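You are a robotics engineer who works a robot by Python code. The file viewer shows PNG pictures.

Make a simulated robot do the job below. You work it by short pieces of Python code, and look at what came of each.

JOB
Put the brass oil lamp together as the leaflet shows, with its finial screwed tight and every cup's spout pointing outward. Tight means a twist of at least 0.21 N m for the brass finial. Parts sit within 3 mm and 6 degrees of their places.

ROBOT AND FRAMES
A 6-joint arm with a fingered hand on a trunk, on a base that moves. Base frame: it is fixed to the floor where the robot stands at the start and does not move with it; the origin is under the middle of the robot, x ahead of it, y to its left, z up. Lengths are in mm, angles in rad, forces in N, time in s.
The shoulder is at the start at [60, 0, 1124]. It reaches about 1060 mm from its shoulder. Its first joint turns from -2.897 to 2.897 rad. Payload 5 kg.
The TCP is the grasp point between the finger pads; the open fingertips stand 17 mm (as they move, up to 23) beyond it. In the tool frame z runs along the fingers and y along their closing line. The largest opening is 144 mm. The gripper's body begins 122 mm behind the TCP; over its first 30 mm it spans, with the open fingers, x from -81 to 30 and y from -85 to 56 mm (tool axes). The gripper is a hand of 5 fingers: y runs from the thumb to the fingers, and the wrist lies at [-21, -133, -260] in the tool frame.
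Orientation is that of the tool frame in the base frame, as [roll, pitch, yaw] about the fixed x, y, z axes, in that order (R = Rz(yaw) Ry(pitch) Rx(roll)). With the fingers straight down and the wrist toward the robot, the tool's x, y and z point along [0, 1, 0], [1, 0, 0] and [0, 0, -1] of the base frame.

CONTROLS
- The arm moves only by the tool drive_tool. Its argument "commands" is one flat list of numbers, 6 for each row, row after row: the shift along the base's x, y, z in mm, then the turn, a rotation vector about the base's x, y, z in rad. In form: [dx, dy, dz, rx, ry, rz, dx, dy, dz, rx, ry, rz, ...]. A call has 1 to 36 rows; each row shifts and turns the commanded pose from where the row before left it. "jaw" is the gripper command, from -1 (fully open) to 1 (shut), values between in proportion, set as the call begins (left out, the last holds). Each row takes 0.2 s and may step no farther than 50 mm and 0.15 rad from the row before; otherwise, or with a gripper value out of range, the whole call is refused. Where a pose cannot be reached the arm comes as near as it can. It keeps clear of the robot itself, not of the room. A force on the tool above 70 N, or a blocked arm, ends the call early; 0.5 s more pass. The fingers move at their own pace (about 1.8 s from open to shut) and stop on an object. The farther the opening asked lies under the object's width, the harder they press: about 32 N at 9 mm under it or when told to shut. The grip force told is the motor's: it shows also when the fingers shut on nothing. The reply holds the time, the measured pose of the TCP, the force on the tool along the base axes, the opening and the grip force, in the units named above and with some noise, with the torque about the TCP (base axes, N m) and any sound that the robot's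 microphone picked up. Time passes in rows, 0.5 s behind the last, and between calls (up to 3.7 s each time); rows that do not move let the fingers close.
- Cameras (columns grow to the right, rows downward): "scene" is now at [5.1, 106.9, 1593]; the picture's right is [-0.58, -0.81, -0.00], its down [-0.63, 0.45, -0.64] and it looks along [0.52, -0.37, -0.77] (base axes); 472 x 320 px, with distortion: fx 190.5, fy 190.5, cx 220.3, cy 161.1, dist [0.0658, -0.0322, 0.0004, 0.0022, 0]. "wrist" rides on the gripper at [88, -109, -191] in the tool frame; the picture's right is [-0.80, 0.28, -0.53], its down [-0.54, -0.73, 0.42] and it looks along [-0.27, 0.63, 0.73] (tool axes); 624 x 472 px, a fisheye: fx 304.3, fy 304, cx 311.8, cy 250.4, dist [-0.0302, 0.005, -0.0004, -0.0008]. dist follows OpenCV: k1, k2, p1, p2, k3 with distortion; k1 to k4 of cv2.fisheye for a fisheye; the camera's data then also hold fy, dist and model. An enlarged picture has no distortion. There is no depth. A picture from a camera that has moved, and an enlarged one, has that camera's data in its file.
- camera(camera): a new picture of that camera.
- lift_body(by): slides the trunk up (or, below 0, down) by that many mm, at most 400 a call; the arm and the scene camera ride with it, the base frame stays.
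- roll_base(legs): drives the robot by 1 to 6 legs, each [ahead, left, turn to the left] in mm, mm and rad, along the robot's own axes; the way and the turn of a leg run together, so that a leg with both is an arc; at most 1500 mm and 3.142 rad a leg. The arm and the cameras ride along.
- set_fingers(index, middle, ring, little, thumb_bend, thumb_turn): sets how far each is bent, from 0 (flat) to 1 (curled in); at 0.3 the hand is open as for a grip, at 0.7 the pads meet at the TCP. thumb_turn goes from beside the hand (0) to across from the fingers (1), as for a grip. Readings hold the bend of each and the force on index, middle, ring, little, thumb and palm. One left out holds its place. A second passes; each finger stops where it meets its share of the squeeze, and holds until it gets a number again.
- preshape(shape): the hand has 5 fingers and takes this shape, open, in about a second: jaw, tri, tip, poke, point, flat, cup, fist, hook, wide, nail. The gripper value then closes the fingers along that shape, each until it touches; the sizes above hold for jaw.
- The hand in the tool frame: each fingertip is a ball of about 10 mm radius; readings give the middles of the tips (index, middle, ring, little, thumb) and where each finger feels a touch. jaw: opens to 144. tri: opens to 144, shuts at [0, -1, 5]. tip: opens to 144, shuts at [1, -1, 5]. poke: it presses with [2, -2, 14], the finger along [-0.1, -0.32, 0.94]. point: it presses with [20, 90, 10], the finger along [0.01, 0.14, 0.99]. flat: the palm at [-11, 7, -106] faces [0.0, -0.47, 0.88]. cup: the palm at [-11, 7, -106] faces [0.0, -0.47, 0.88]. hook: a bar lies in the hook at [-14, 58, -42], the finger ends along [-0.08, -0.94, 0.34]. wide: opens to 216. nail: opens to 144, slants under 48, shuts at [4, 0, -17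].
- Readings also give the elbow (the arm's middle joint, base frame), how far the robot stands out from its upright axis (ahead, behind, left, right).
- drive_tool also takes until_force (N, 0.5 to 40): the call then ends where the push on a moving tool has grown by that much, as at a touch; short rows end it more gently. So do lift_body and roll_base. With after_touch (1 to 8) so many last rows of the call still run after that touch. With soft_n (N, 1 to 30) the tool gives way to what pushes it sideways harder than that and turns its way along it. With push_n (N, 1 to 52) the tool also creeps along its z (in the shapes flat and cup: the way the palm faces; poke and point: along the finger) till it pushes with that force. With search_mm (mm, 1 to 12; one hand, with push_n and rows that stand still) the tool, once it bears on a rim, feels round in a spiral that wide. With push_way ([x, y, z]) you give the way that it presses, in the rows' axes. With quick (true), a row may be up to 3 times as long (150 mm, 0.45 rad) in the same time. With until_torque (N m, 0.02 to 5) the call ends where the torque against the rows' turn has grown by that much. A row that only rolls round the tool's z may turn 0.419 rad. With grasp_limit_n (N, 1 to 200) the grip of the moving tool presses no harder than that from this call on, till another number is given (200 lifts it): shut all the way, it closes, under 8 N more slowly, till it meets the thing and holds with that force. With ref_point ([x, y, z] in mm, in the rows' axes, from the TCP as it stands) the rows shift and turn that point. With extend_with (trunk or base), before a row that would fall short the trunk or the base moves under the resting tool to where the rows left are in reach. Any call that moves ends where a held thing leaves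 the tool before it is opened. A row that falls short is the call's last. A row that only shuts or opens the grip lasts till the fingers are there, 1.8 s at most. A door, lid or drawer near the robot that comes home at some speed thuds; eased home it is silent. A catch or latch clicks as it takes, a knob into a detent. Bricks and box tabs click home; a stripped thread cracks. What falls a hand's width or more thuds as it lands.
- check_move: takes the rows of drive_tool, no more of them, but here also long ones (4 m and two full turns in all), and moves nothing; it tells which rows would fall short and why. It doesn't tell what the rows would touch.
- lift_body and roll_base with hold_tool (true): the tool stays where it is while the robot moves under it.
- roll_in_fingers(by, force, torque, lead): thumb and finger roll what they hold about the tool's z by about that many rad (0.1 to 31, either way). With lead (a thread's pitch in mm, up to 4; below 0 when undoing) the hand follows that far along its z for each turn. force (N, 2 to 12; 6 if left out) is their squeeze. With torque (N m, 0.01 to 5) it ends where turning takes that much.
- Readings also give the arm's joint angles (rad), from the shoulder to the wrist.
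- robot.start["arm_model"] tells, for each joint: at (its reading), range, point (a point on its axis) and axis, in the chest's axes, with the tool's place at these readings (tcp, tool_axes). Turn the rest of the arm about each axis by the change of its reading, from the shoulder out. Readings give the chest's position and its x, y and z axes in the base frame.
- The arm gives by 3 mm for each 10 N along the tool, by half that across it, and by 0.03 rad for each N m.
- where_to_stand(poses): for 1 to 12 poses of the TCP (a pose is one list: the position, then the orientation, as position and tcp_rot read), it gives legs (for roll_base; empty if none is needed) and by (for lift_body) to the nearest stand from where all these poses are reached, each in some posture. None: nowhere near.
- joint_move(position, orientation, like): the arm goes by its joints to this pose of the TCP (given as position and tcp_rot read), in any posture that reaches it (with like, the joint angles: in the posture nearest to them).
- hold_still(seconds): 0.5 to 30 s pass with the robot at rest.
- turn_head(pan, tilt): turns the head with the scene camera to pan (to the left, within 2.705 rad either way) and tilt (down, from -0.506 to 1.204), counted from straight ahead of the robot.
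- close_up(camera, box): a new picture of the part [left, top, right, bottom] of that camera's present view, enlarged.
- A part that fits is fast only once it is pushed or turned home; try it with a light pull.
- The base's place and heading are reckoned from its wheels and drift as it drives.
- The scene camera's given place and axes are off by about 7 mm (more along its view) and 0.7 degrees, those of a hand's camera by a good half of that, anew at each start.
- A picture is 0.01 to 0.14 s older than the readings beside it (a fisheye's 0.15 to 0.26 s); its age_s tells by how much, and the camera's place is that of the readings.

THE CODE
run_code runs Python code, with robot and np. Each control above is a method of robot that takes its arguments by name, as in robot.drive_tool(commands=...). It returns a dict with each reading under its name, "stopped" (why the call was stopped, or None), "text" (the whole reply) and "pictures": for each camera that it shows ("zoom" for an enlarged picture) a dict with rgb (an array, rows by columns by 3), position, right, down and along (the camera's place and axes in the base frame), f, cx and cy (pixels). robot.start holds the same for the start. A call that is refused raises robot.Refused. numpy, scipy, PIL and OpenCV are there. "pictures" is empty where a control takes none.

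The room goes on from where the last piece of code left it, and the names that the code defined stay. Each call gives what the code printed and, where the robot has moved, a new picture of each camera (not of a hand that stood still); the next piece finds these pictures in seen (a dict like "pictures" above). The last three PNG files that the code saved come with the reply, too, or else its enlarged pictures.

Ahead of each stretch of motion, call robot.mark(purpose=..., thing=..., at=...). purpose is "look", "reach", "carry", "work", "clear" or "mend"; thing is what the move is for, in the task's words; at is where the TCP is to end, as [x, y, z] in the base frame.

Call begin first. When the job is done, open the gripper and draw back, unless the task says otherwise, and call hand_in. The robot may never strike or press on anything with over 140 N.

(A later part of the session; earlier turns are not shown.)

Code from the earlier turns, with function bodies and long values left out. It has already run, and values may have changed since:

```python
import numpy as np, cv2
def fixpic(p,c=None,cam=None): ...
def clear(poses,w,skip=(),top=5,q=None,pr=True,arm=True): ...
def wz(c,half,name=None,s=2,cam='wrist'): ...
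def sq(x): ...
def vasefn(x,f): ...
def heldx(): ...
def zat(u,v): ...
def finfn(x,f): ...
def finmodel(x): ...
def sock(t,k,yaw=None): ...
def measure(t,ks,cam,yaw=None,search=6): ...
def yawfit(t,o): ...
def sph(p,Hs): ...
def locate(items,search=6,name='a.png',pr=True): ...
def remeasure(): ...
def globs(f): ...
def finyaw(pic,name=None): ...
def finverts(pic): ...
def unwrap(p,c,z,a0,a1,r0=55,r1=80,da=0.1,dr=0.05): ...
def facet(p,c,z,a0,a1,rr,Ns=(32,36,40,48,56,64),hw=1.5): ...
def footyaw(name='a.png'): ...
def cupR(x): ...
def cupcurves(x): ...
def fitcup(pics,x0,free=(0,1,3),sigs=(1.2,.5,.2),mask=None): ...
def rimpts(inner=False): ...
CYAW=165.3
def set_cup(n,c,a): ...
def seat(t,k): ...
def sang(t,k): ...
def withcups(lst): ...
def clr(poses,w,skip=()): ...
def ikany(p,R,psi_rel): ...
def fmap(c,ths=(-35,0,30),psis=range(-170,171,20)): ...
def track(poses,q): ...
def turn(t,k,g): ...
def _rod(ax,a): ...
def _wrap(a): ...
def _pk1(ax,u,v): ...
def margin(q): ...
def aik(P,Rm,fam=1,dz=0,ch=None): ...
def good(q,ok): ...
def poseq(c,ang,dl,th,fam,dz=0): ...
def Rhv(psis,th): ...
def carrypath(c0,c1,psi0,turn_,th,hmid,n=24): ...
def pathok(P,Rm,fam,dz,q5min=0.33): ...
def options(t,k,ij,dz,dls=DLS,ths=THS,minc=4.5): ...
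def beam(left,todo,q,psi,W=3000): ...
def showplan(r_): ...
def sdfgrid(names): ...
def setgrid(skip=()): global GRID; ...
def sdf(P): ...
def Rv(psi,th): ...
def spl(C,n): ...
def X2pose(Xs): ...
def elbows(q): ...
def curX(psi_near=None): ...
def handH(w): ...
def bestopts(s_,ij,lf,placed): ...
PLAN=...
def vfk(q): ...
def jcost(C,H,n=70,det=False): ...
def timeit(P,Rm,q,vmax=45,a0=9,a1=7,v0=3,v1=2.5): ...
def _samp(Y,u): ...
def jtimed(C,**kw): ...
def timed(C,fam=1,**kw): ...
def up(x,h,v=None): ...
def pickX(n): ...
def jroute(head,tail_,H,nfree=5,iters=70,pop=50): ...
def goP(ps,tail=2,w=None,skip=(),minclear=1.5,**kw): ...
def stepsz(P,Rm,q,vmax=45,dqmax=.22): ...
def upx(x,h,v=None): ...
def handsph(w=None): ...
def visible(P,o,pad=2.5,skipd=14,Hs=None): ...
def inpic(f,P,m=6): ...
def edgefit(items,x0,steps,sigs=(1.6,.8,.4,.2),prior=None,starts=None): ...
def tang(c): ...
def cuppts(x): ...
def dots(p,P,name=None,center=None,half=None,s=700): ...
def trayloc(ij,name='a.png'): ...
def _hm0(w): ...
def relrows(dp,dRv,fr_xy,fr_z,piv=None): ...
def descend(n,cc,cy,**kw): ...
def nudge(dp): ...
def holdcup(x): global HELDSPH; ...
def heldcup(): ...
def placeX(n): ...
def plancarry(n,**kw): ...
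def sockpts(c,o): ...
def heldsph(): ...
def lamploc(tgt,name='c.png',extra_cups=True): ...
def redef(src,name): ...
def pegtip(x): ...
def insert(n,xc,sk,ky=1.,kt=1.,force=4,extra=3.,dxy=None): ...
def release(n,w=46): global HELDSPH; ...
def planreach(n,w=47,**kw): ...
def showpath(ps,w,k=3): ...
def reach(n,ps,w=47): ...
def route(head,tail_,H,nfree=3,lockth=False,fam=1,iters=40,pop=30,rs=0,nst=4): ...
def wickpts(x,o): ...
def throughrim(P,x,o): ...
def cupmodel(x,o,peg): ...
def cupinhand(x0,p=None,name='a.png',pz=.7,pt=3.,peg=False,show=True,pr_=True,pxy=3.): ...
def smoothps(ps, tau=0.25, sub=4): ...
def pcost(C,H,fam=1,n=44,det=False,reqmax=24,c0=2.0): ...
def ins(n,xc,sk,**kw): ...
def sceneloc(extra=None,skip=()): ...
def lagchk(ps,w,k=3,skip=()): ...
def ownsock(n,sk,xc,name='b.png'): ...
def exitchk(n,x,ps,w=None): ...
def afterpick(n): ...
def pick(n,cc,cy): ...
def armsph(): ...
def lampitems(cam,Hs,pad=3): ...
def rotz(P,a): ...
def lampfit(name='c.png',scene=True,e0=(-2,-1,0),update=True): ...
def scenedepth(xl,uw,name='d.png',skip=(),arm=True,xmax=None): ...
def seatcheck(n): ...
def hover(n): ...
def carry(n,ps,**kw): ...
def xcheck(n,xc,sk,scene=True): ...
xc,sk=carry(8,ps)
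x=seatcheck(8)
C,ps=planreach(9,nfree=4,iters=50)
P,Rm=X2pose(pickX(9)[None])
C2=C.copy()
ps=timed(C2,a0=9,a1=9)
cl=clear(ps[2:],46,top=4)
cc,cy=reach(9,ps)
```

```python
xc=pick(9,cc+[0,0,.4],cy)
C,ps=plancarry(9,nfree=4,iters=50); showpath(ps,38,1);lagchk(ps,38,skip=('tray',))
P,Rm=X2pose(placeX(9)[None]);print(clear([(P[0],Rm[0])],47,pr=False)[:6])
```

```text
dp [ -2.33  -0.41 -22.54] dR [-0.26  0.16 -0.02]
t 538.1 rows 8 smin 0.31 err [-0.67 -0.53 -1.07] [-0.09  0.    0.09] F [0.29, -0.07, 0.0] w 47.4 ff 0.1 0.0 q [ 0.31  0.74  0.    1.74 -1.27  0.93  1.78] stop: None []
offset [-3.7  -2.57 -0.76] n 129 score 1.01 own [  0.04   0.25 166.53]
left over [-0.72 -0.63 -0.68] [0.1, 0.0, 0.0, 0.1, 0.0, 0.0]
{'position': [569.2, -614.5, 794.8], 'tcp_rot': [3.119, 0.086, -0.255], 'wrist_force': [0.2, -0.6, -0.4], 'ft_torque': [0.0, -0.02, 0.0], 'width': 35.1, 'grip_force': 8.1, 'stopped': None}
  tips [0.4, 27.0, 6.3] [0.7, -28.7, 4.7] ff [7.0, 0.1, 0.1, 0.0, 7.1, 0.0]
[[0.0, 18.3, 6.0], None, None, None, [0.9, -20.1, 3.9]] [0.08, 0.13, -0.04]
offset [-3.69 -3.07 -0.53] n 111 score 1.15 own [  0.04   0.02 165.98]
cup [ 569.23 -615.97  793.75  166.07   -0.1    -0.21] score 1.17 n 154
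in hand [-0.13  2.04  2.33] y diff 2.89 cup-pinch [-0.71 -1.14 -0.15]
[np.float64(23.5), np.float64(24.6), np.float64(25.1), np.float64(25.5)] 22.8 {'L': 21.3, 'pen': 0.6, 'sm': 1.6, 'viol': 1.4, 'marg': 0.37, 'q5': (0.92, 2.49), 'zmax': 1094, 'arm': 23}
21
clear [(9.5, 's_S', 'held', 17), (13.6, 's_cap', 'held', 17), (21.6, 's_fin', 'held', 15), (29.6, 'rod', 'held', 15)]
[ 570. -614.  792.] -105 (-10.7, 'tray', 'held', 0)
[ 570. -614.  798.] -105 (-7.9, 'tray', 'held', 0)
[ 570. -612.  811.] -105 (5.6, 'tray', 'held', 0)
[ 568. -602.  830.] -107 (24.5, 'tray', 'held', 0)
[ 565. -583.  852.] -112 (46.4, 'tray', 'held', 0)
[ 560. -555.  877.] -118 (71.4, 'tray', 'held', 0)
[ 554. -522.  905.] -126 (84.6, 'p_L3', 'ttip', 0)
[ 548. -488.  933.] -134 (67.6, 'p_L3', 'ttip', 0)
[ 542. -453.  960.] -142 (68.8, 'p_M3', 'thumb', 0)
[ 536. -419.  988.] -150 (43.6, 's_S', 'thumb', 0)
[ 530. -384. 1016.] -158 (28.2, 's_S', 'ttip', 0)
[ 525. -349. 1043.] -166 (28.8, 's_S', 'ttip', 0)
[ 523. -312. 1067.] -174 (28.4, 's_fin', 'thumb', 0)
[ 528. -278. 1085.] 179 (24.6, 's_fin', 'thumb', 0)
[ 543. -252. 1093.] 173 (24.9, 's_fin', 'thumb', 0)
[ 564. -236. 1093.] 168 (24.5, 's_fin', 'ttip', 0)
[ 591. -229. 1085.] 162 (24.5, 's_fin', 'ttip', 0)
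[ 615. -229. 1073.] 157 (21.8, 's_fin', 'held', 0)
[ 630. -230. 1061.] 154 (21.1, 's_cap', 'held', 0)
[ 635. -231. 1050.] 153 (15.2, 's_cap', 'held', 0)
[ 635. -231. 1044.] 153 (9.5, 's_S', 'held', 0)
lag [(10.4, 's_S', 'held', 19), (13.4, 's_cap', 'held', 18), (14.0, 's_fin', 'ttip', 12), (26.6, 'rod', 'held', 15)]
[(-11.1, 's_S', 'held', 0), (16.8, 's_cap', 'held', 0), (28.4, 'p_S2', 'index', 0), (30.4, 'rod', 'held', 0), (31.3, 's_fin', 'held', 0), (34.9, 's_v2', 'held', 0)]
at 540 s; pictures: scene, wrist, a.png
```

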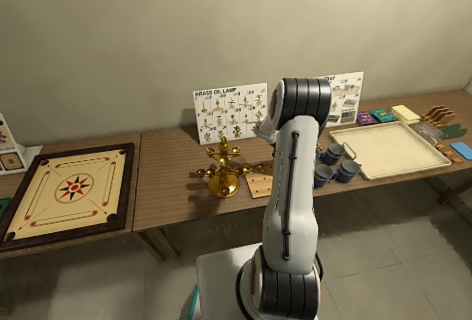

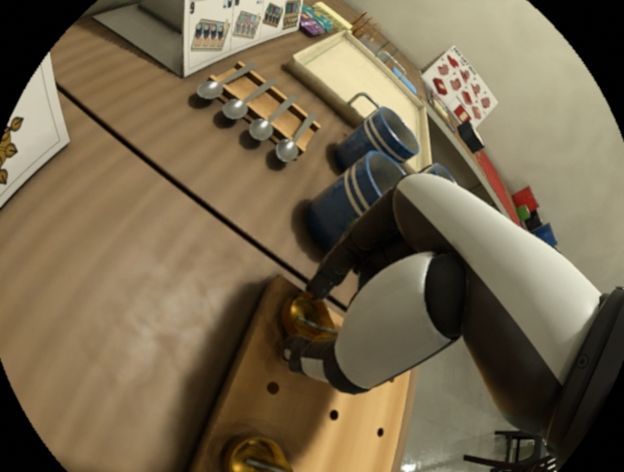

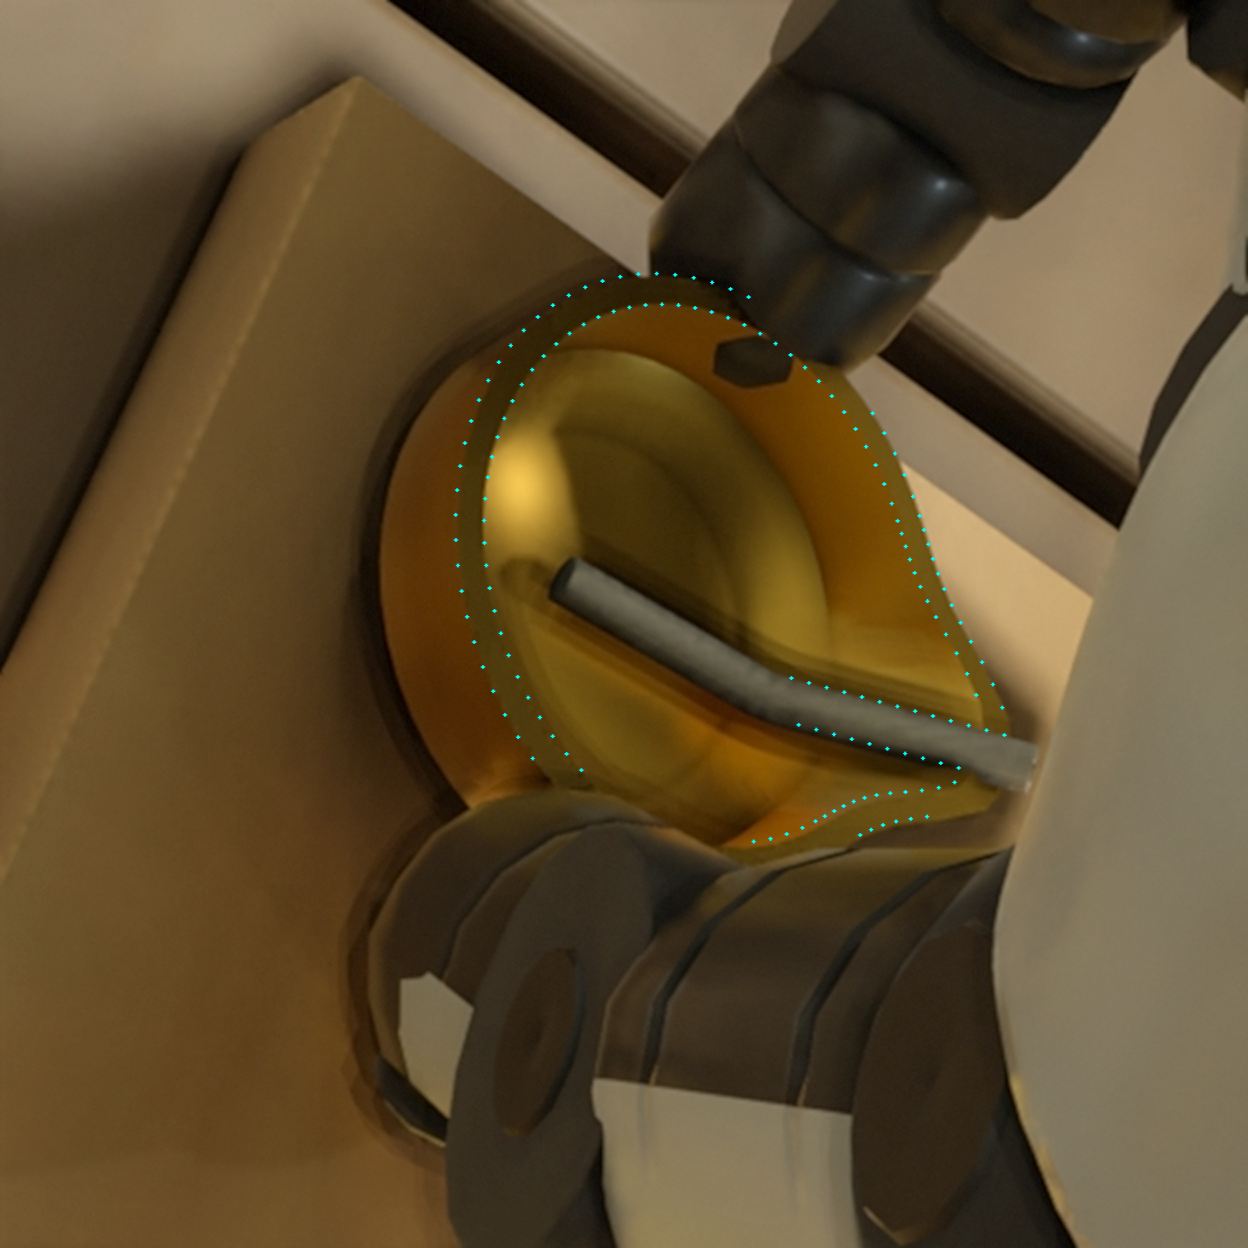

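```python
xc,sk=carry(9,ps);uw=xcheck(9,xc,sk)
```

```text
t 544.6 rows 23 smin 0.23 err [-0.51 -0.26 -1.33] [-0.11  0.35  0.07] F [0.49, -0.02, -0.65] w 35.1 ff 7.1 7.0 q [-0.08  0.57  0.    1.33 -0.65  2.38  2.49] stop: None []
wrist ['L0', 'L1', 'L2', 'L3', 'M0', 'M1', 'M2', 'M3', 'S0', 'S1', 'S2', 'S3'] scene ['L1', 'L2', 'M1', 'S2'] e [-2.62 -0.41  1.11] headings [-0.07 -0.52 -0.47] scene off [ 0.18 -0.54]
cup [ 633.99 -230.28 1045.62   64.04   -0.57    0.75] score 1.39 n 176
own [-0.07  0.07  0.06] n 61 score 1.26
moved in hand [ 0.27 -0.19  0.61 -0.04 -0.18  0.52] socket - peg [-1.05 -0.51 -7.95]
uw [-0.22  0.61 -0.76] finger lambda -0.7
scene offset [ 0.58 -0.14  0.46] L1(0.5,0.4|1.80) L2(-0.1,0.6|1.46) M1(0.1,-0.3|1.50) S2(-0.2,-0.5|1.75)
lambda -4.54 -> [ 1.   -2.75  3.46] n 34 score 1.80
at 545 s; pictures: scene, wrist, c.png, a.png, b.png
```

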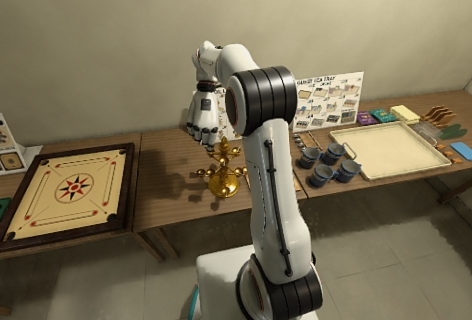

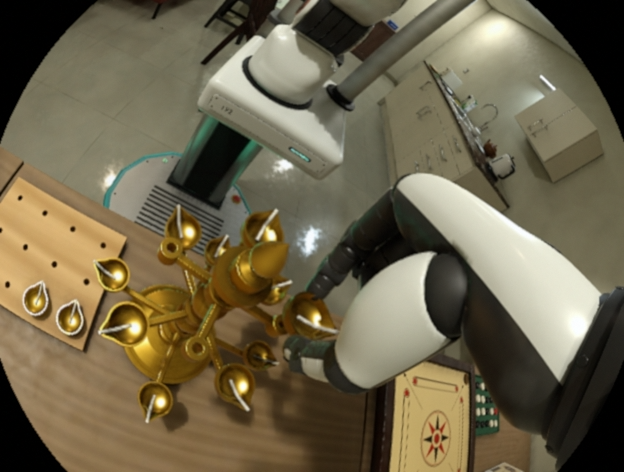

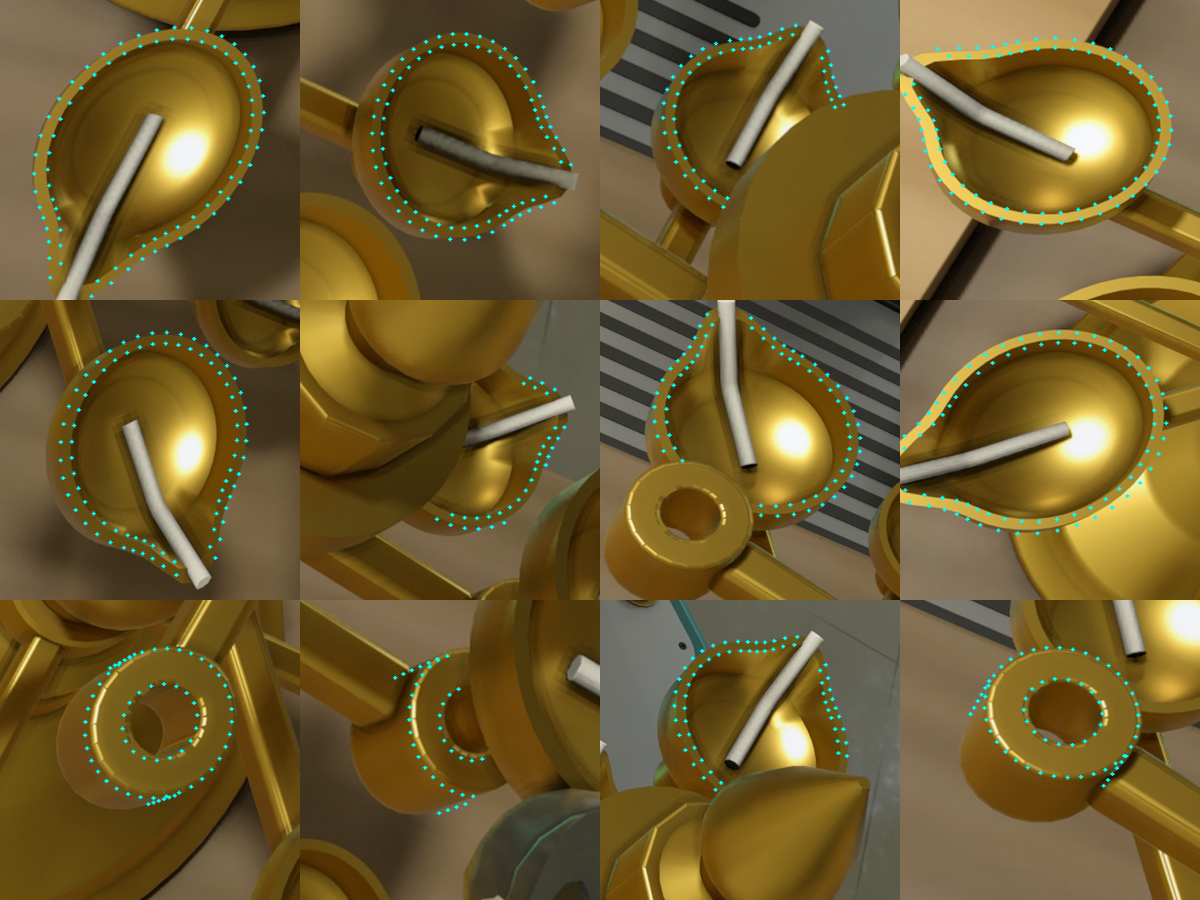

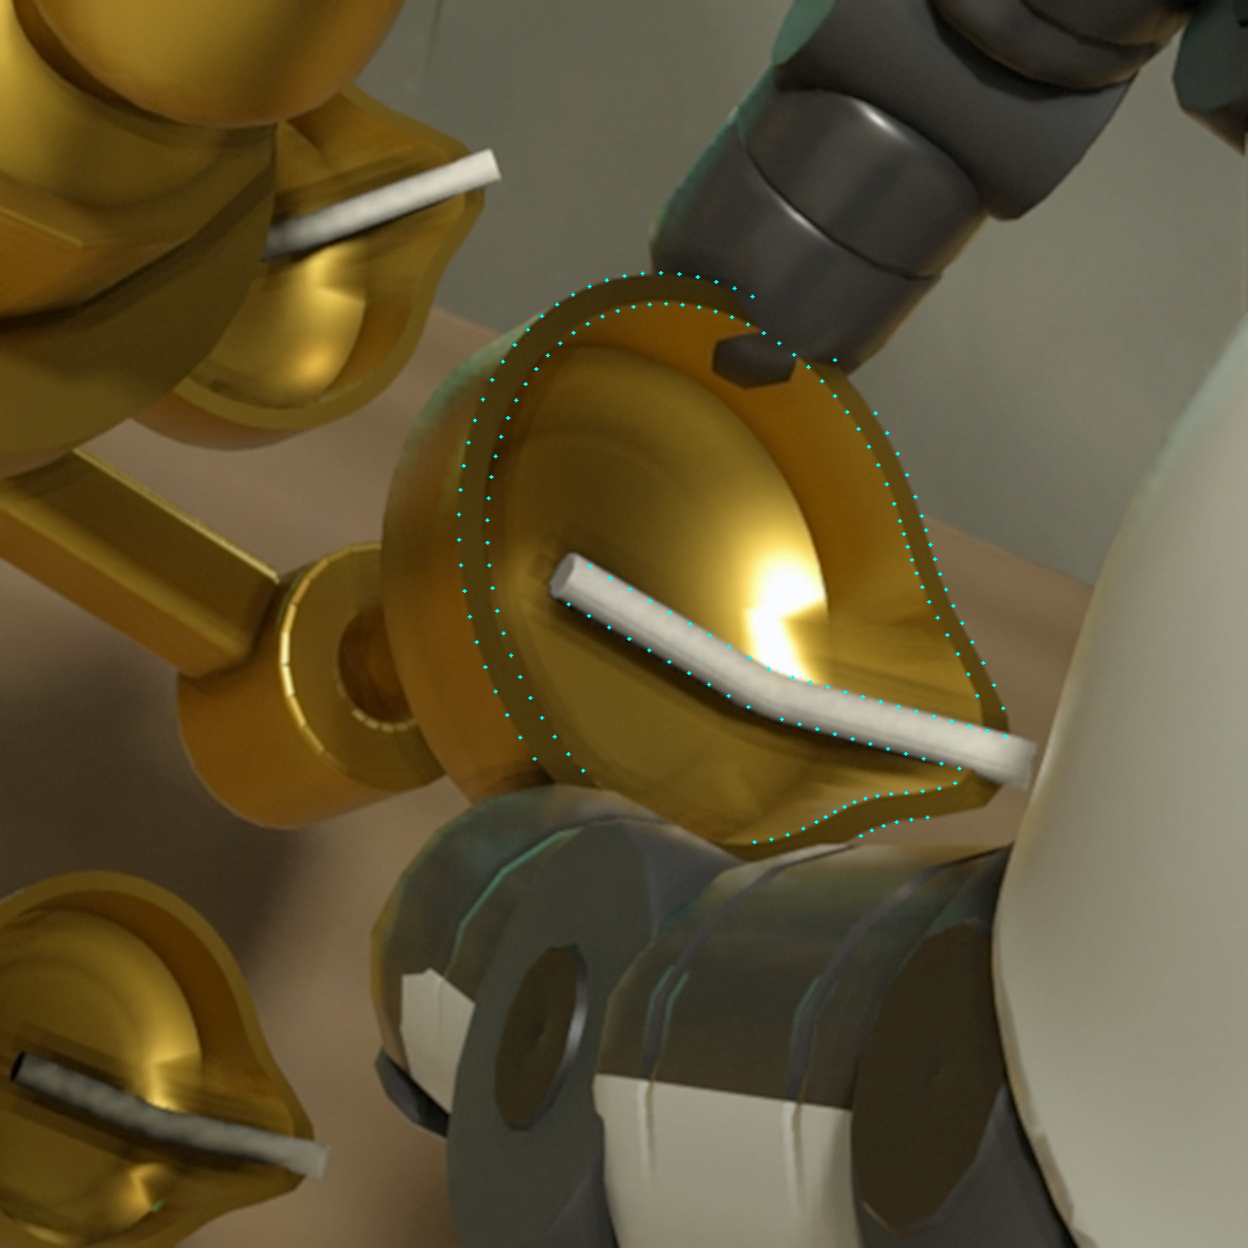

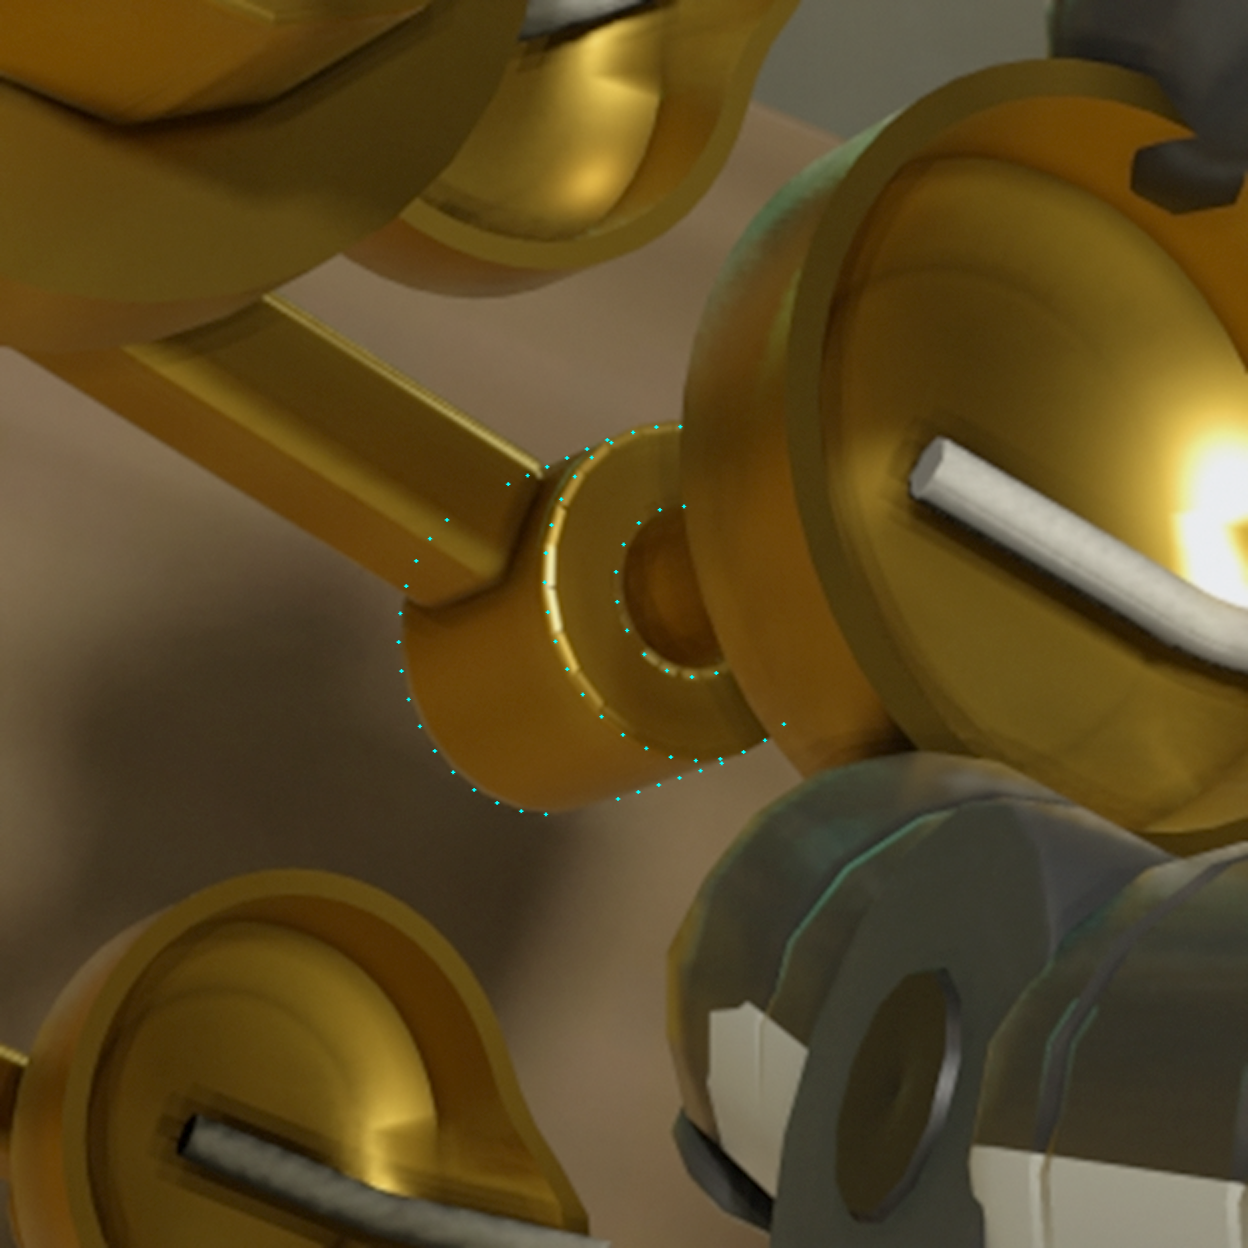

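```python
e_s,p,Pl,own=sceneloc();x0=xc-np.r_[sk-sock('S',1),0,0,0]+np.r_[e_s-.7*uw,0,0,0];P,T_=cuppts(x0);ax=cupR(x0)[:,2];o=fixpic(p)['position'];e1=np.cross(ax,x0[:3]-o);e1/=np.linalg.norm(e1)
Pg=np.vstack([x0[:3]-ax*np.linspace(22,29,5)[:,None]+s*4*e1 for s in(1,-1)])
p=wz(x0[:3],70,cam='scene');dots(p,np.vstack([P[::3],Pg,sockpts(sock('S',1)+e_s,o)[0][::2]]),'d.png',center=x0[:3]-[0,0,15],half=45,s=1000);None
```

```text
scene offset [ 0.57 -0.13  0.45] L1(0.6,0.4|1.80) L2(-0.1,0.6|1.46) M1(0.1,-0.3|1.50) S2(-0.2,-0.6|1.75)
at 545 s; pictures: d.png
```

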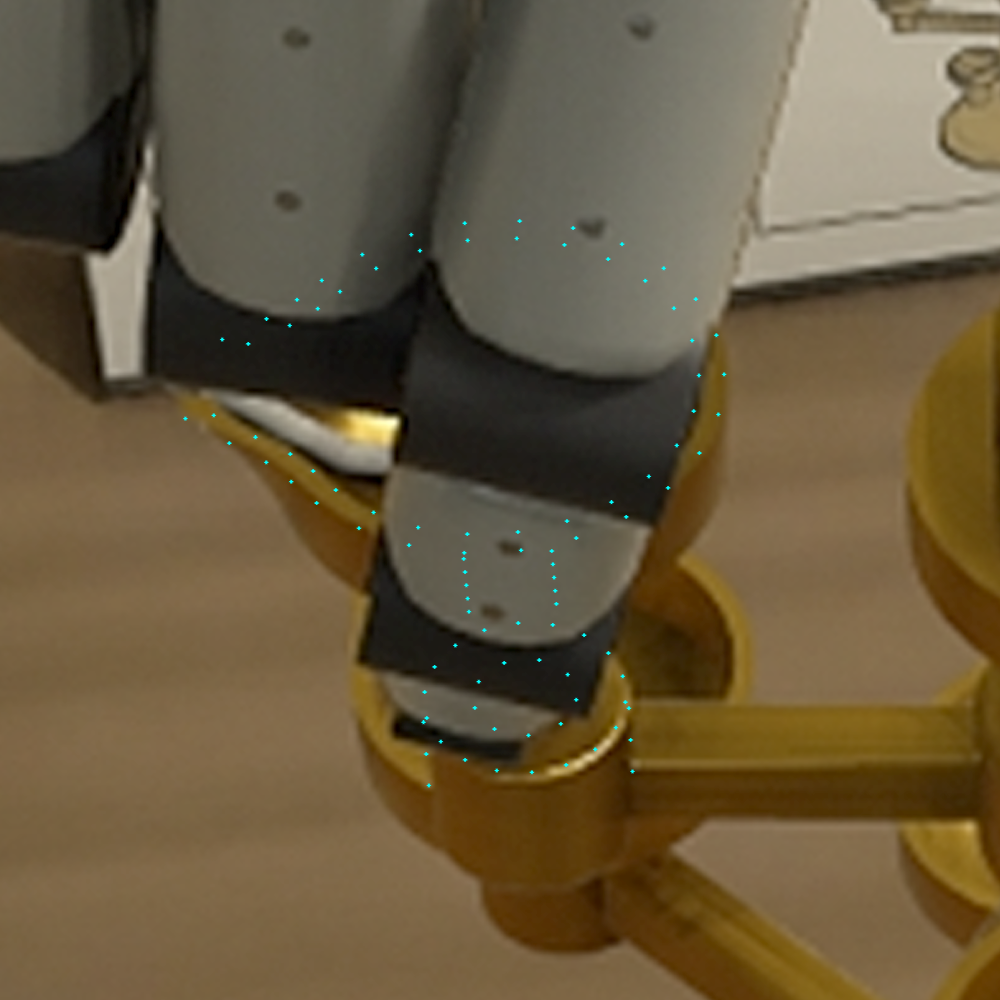

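```python
xc[:3]+=-1.0*uw
r=ins(9,xc,sk,force=3,extra=2.,ky=0)
```

```text
dp [-1.27  0.1  -8.72] dR [ 0.34 -0.45 -0.  ]
t 547.6 rows 11 smin 0.25 err [0.91 0.35 0.75] [-0.25  0.01 -0.46] F [-1.2, -0.2, 1.0] w 34.8 ff 8.1 6.9 q [-0.07  0.58  0.    1.37 -0.57  2.28  2.55] stop: stopped in row 11: the force on the tool changed by as much as was asked; the commanded pose now lies on the row's line, as far along as the tool got []
tip went [  0.12   0.63 -22.86] to seat -22.717416829424224 F [-1.2, -0.2, 1.0] [0.03, 0.05, 0.01]
cup [ 633.43 -229.88 1023.14   63.03   -0.6     0.85] score 1.37 n 178
off seat [ 0.9   1.22 -0.53] yaw err -0.3
at 548 s; pictures: scene, wrist, a.png
```

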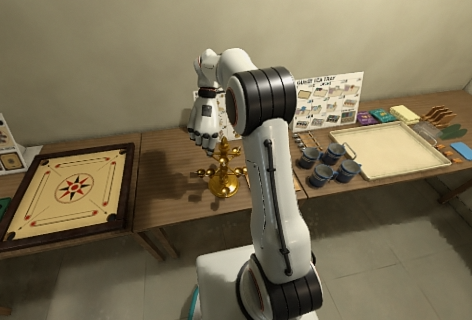

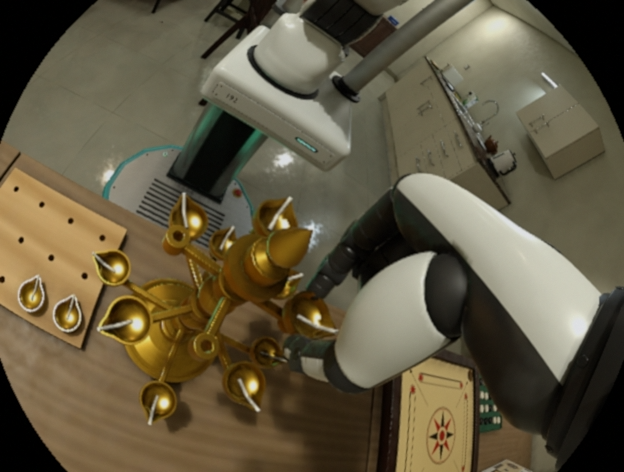

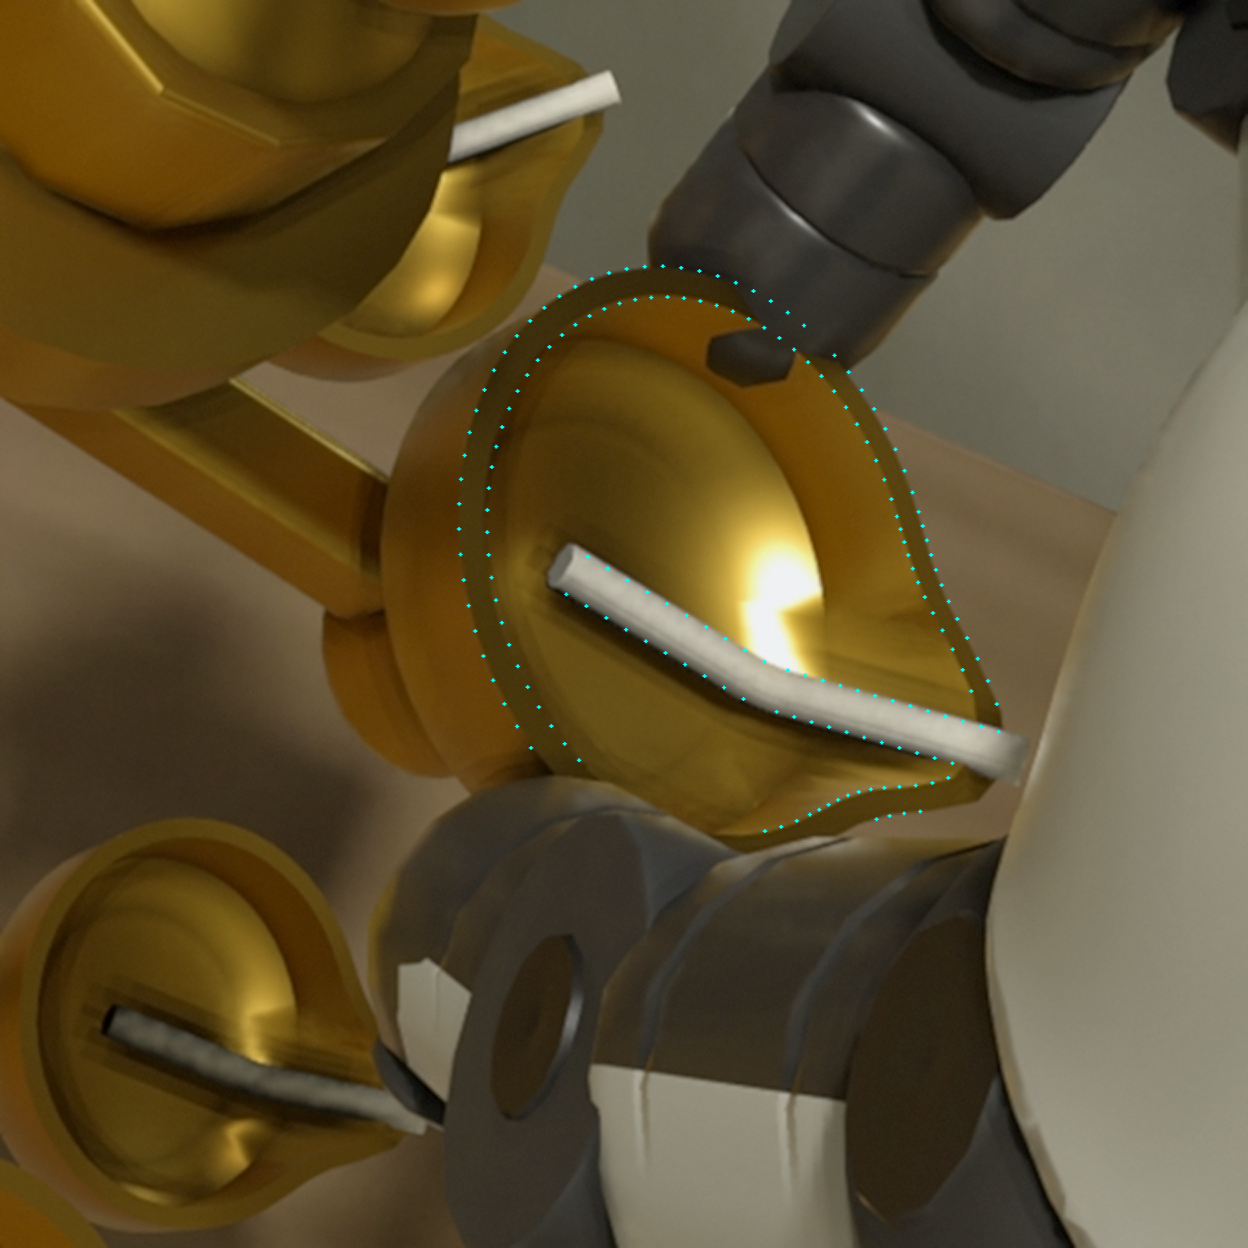

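```python
release(9); x=seatcheck(9)
def planreach(n,w=47,**kw):
    setgrid();pp=PLAN[n-1];x0=curX(CYAW+pp[2]+pp[4]);x1=upx(pickX(n),24)
    C=route([x0,upx(x0,12),upx(x0,27)],[upx(x1,24),upx(x1,9),x1],handH(w),**kw)
    ps=timed(C,a0=9,a1=9);print(len(ps));clear(ps[2:],w,top=4);return C,ps
C,ps=planreach(10,nfree=4,iters=50); showpath(ps,45,1);lagchk(ps,45);exitchk(9,x,ps)
P,Rm=X2pose(pickX(10)[None]);print(clear([(P[0],Rm[0])],47,pr=False)[:6])
```

```text
w 46.1 [0.0, 0.0, 0.0, 0.0, 0.0, 0.0] [-1.2, 1.0, 0.3] []
wrist ['L0', 'L1', 'L2', 'L3', 'M0', 'M1', 'M2', 'M3', 'S0', 'S1', 'S2', 'S3'] scene ['L1', 'L2', 'M1', 'S2'] e [-2.25  0.31  1.26] headings [-0.24  0.33 -0.59] scene off [0.13 0.08]
cup [ 633.08 -229.78 1022.96   62.83   -0.15    0.3 ] score 1.39 n 214
off seat [ 0.12  0.68 -0.79] yaw err -0.5
[np.float64(18.0), np.float64(18.9), np.float64(19.8), np.float64(20.2)] 16.5 {'L': 15.0, 'pen': 0.0, 'sm': 1.5, 'viol': 0.0, 'marg': 0.28, 'q5': (1.79, 2.55), 'zmax': 1069, 'arm': 23}
17
clear [(11.0, 'p_S1', 'itip', 0), (14.9, 'cup21', 'ttip', 14), (17.3, 'cup20', 'itip', 14), (25.4, 'p_M3', 'itip', 8)]
[ 635. -230. 1019.] 153 (1.1, 'p_S1', 'ttip', 0)
[ 635. -231. 1027.] 153 (2.1, 'p_S1', 'ttip', 0)
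[ 638. -234. 1041.] 152 (10.6, 'p_S1', 'itip', 0)
[ 653. -246. 1054.] 148 (21.2, 'p_S1', 'itip', 0)
[ 674. -266. 1065.] 142 (25.9, 's_fin', 'index', 0)
[ 688. -290. 1068.] 137 (26.2, 's_fin', 'index', 0)
[ 692. -318. 1063.] 133 (25.8, 's_fin', 'index', 0)
[ 684. -352. 1048.] 129 (27.7, 's_fin', 'index', 0)
[ 669. -385. 1025.] 126 (35.8, 's_S', 'itip', 0)
[ 655. -415.  996.] 124 (35.0, 'p_M3', 'itip', 0)
[ 642. -440.  962.] 121 (25.6, 'p_M3', 'itip', 0)
[ 630. -460.  925.] 119 (41.1, 'p_M3', 'curled', 0)
[ 619. -476.  889.] 116 (36.4, 'p_M3', 'curled', 0)
[ 610. -487.  859.] 114 (36.0, 'p_L3', 'index', 0)
[ 605. -494.  837.] 113 (33.4, 'p_L3', 'index', 0)
[ 603. -497.  822.] 113 (20.5, 'cup21', 'ttip', 0)
[ 603. -497.  815.] 113 (14.5, 'cup21', 'ttip', 0)
lag [(15.5, 'cup21', 'ttip', 15), (16.6, 's_fin', 'index', 3), (18.2, 'cup20', 'itip', 15), (19.5, 'p_S1', 'itip', 0)]
cmd [1.6, 2.2, 9.5, 20.8, 31.9, 41.6, 55.1]
lag [1.5, 2.3, 8.5, 19.1, 27.4, 35.3, 49.7]
[(1.8, 'tray', 'ttip', 0), (2.8, 'cup21', 'ttip', 0), (7.7, 'cup20', 'itip', 0), (17.9, 'table', 'ttip', 0), (41.6, 'p_L3', 'index', 0), (53.1, 's_L', 'index', 0)]
at 549 s; pictures: scene, wrist, a.png
```

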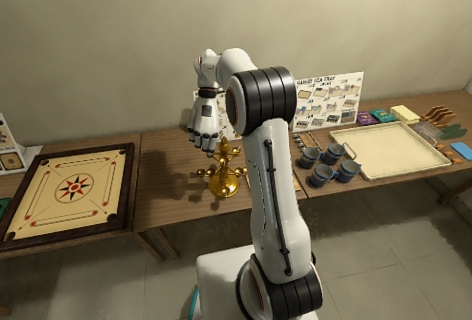

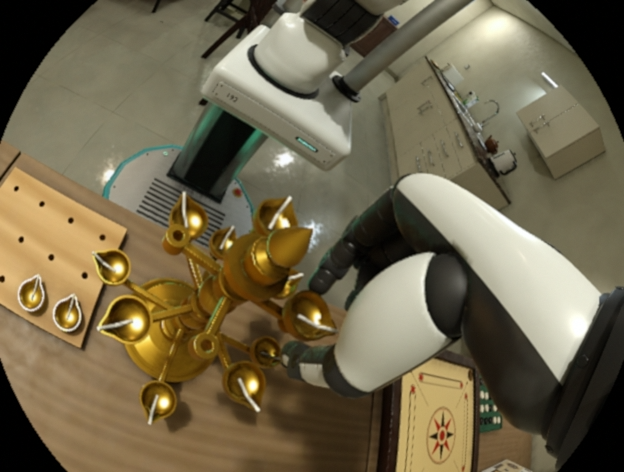

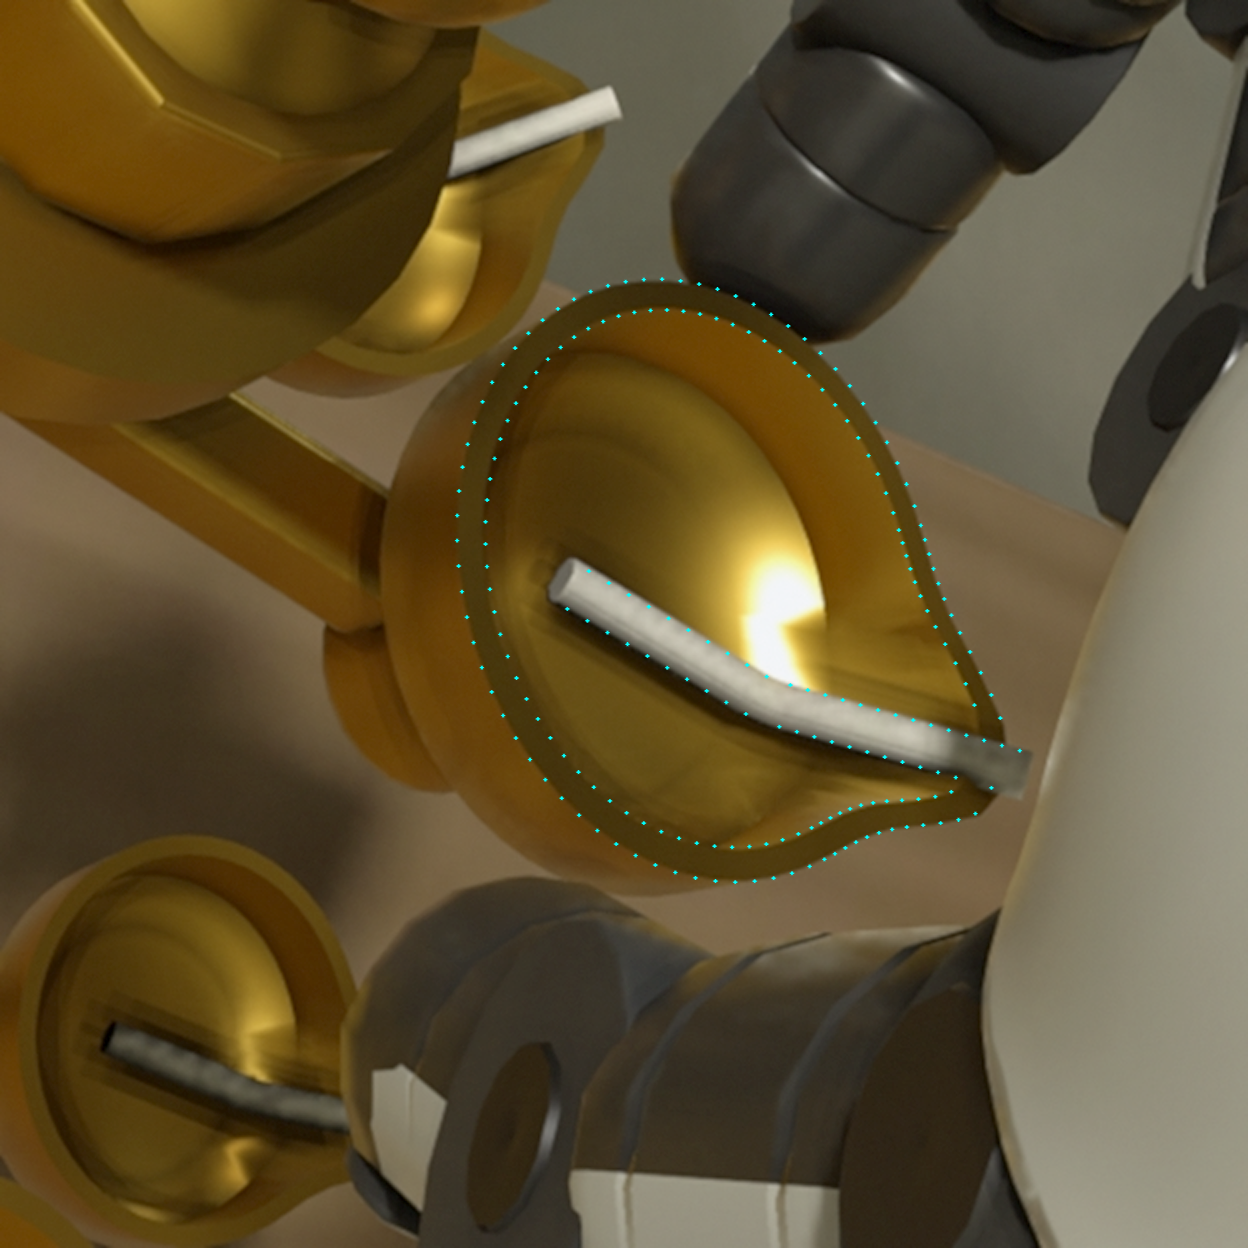

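```python
cc,cy=reach(10,ps);print(cc,cy)
```

```text
t 553.9 rows 19 smin 0.17 err [-2.4   0.48 -0.72] [ 0.06 -0.11  0.45] F [-0.2, -0.24, -0.06] w 45.7 ff 0.0 0.0 q [ 0.52  0.94  0.    1.3  -0.11  1.78  2.72] stop: None []
offset [-3.    2.62 -0.75] n 198 score 1.08 own [  0.06  -0.03 165.45]
[ 600.26 -494.45  793.25] 165.44938507844472
at 554 s; pictures: scene, wrist, a.png
```

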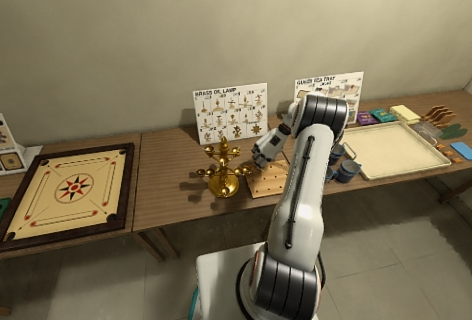

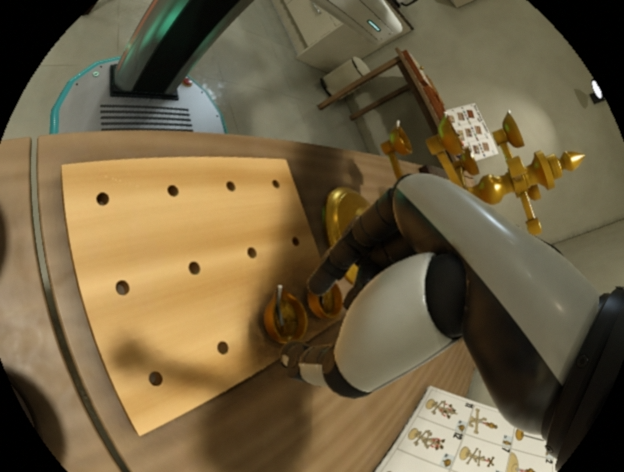

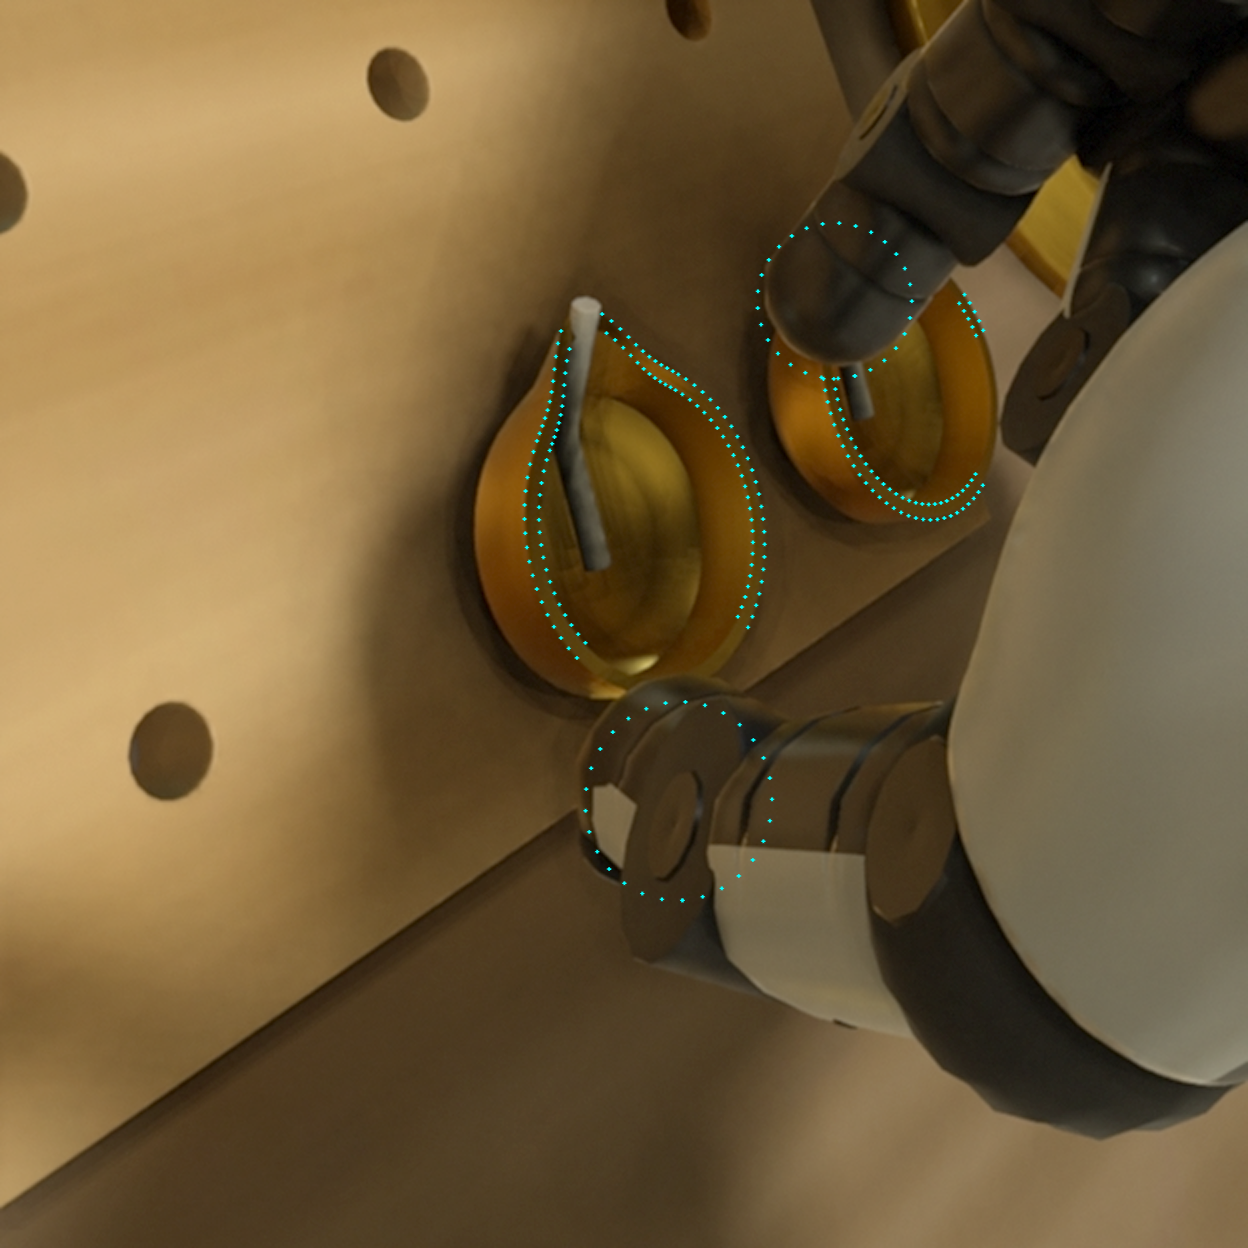

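```python
xc=pick(10,cc+[0,0,.4],cy)
C,ps=plancarry(10,nfree=4,iters=50); showpath(ps,38,1);lagchk(ps,38,skip=('tray',))
P,Rm=X2pose(placeX(10)[None]);print(clear([(P[0],Rm[0])],47,pr=False)[:6])
```

```text
dp [ -0.55   2.11 -23.62] dR [-0.06  0.11 -0.3 ]
t 555.7 rows 8 smin 0.30 err [ 1.1  -1.44 -0.29] [ 0.22 -0.16  0.04] F [0.06, -0.14, -0.41] w 45.7 ff 0.0 0.0 q [ 0.52  0.98  0.    1.3  -0.08  1.74  2.73] stop: None []
offset [-1.91 -0.01 -0.06] n 151 score 1.18 own [ -0.01   0.03 165.6 ]
left over [-1.68 -0.83  0.09] [0.0, 0.0, 0.1, 0.0, 0.0, 0.1]
{'position': [600.7, -495.8, 795.5], 'tcp_rot': [3.121, 0.263, -2.756], 'wrist_force': [0.1, 0.6, 0.2], 'ft_torque': [0.04, -0.01, -0.01], 'width': 36.3, 'grip_force': 7.9, 'stopped': None}
  tips [0.8, 25.8, 6.2] [0.2, -30.7, 4.3] ff [6.2, 0.0, 0.0, 0.1, 6.3, 0.0]
[[0.4, 19.1, 5.9], None, None, None, [-0.2, -21.1, 4.3]] [-0.17, 0.03, 0.13]
offset [-2.88 -1.11  1.01] n 132 score 1.19 own [ -0.07   0.24 166.88]
cup [ 600.9  -496.73  793.67  165.66    0.74   -0.69] score 1.26 n 164
in hand [1.73 1.02 1.73] y diff 3.47 cup-pinch [-1.96 -0.52 -0.05]
[np.float64(25.7), np.float64(25.8), np.float64(26.0), np.float64(26.1)] 25.6 {'L': 24.1, 'pen': 0.0, 'sm': 1.6, 'viol': 0.0, 'marg': 0.27, 'q5': (1.6, 2.52), 'zmax': 1058, 'arm': 23}
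28
clear [(9.7, 's_S', 'held', 24), (13.0, 's_cap', 'ttip', 24), (21.7, 's_fin', 'ttip', 24), (24.5, 'p_M3', 'held', 9)]
[ 602. -495.  791.] 112 (-10.2, 'tray', 'held', 0)
[ 602. -495.  797.] 112 (-8.5, 'tray', 'held', 0)
[ 602. -495.  810.] 113 (4.8, 'tray', 'held', 0)
[ 603. -491.  830.] 116 (24.4, 'tray', 'held', 0)
[ 605. -484.  849.] 121 (31.7, 'p_L3', 'index', 0)
[ 607. -475.  868.] 128 (33.3, 'p_L3', 'index', 0)
[ 610. -464.  889.] 136 (32.6, 'p_M3', 'curled', 0)
[ 613. -454.  910.] 144 (40.2, 'p_M3', 'curled', 0)
[ 616. -443.  930.] 152 (43.7, 's_S', 'curled', 0)
[ 619. -431.  949.] 160 (34.3, 'p_M3', 'held', 0)
[ 622. -420.  965.] 168 (25.8, 'p_M3', 'held', 0)
[ 626. -409.  979.] 176 (24.8, 'p_M3', 'held', 0)
[ 630. -398.  993.] -176 (24.5, 'p_M3', 'held', 0)
[ 633. -387. 1006.] -167 (28.5, 'p_M3', 'held', 0)
[ 637. -376. 1019.] -159 (39.0, 's_S', 'ttip', 0)
[ 639. -366. 1029.] -151 (29.6, 's_S', 'ttip', 0)
[ 642. -358. 1036.] -143 (25.0, 's_S', 'ttip', 0)
[ 644. -351. 1041.] -135 (24.7, 's_S', 'ttip', 0)
[ 647. -345. 1046.] -127 (27.8, 's_S', 'ttip', 0)
[ 649. -338. 1049.] -119 (26.0, 's_S', 'held', 0)
[ 652. -332. 1052.] -110 (23.5, 's_S', 'held', 0)
[ 654. -326. 1055.] -102 (22.7, 's_S', 'held', 0)
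[ 656. -321. 1057.] -95 (21.9, 's_cap', 'ttip', 0)
[ 658. -316. 1058.] -89 (20.5, 's_cap', 'ttip', 0)
[ 659. -313. 1057.] -85 (19.3, 's_cap', 'ttip', 0)
[ 660. -310. 1055.] -81 (17.7, 's_cap', 'ttip', 0)
[ 661. -309. 1049.] -80 (15.2, 's_cap', 'ttip', 0)
[ 661. -309. 1044.] -79 (9.7, 's_S', 'held', 0)
lag [(10.1, 's_S', 'held', 26), (13.2, 's_cap', 'ttip', 26), (21.7, 's_fin', 'ttip', 26), (23.4, 'p_M3', 'held', 8)]
[(-11.3, 's_S', 'held', 0), (13.5, 's_cap', 'ttip', 0), (13.8, 's_fin', 'curled', 0), (14.5, 'p_S1', 'ttip', 0), (28.8, 'rod', 'ttip', 0), (33.4, 's_v2', 'ttip', 0)]
at 557 s; pictures: scene, wrist, a.png
```

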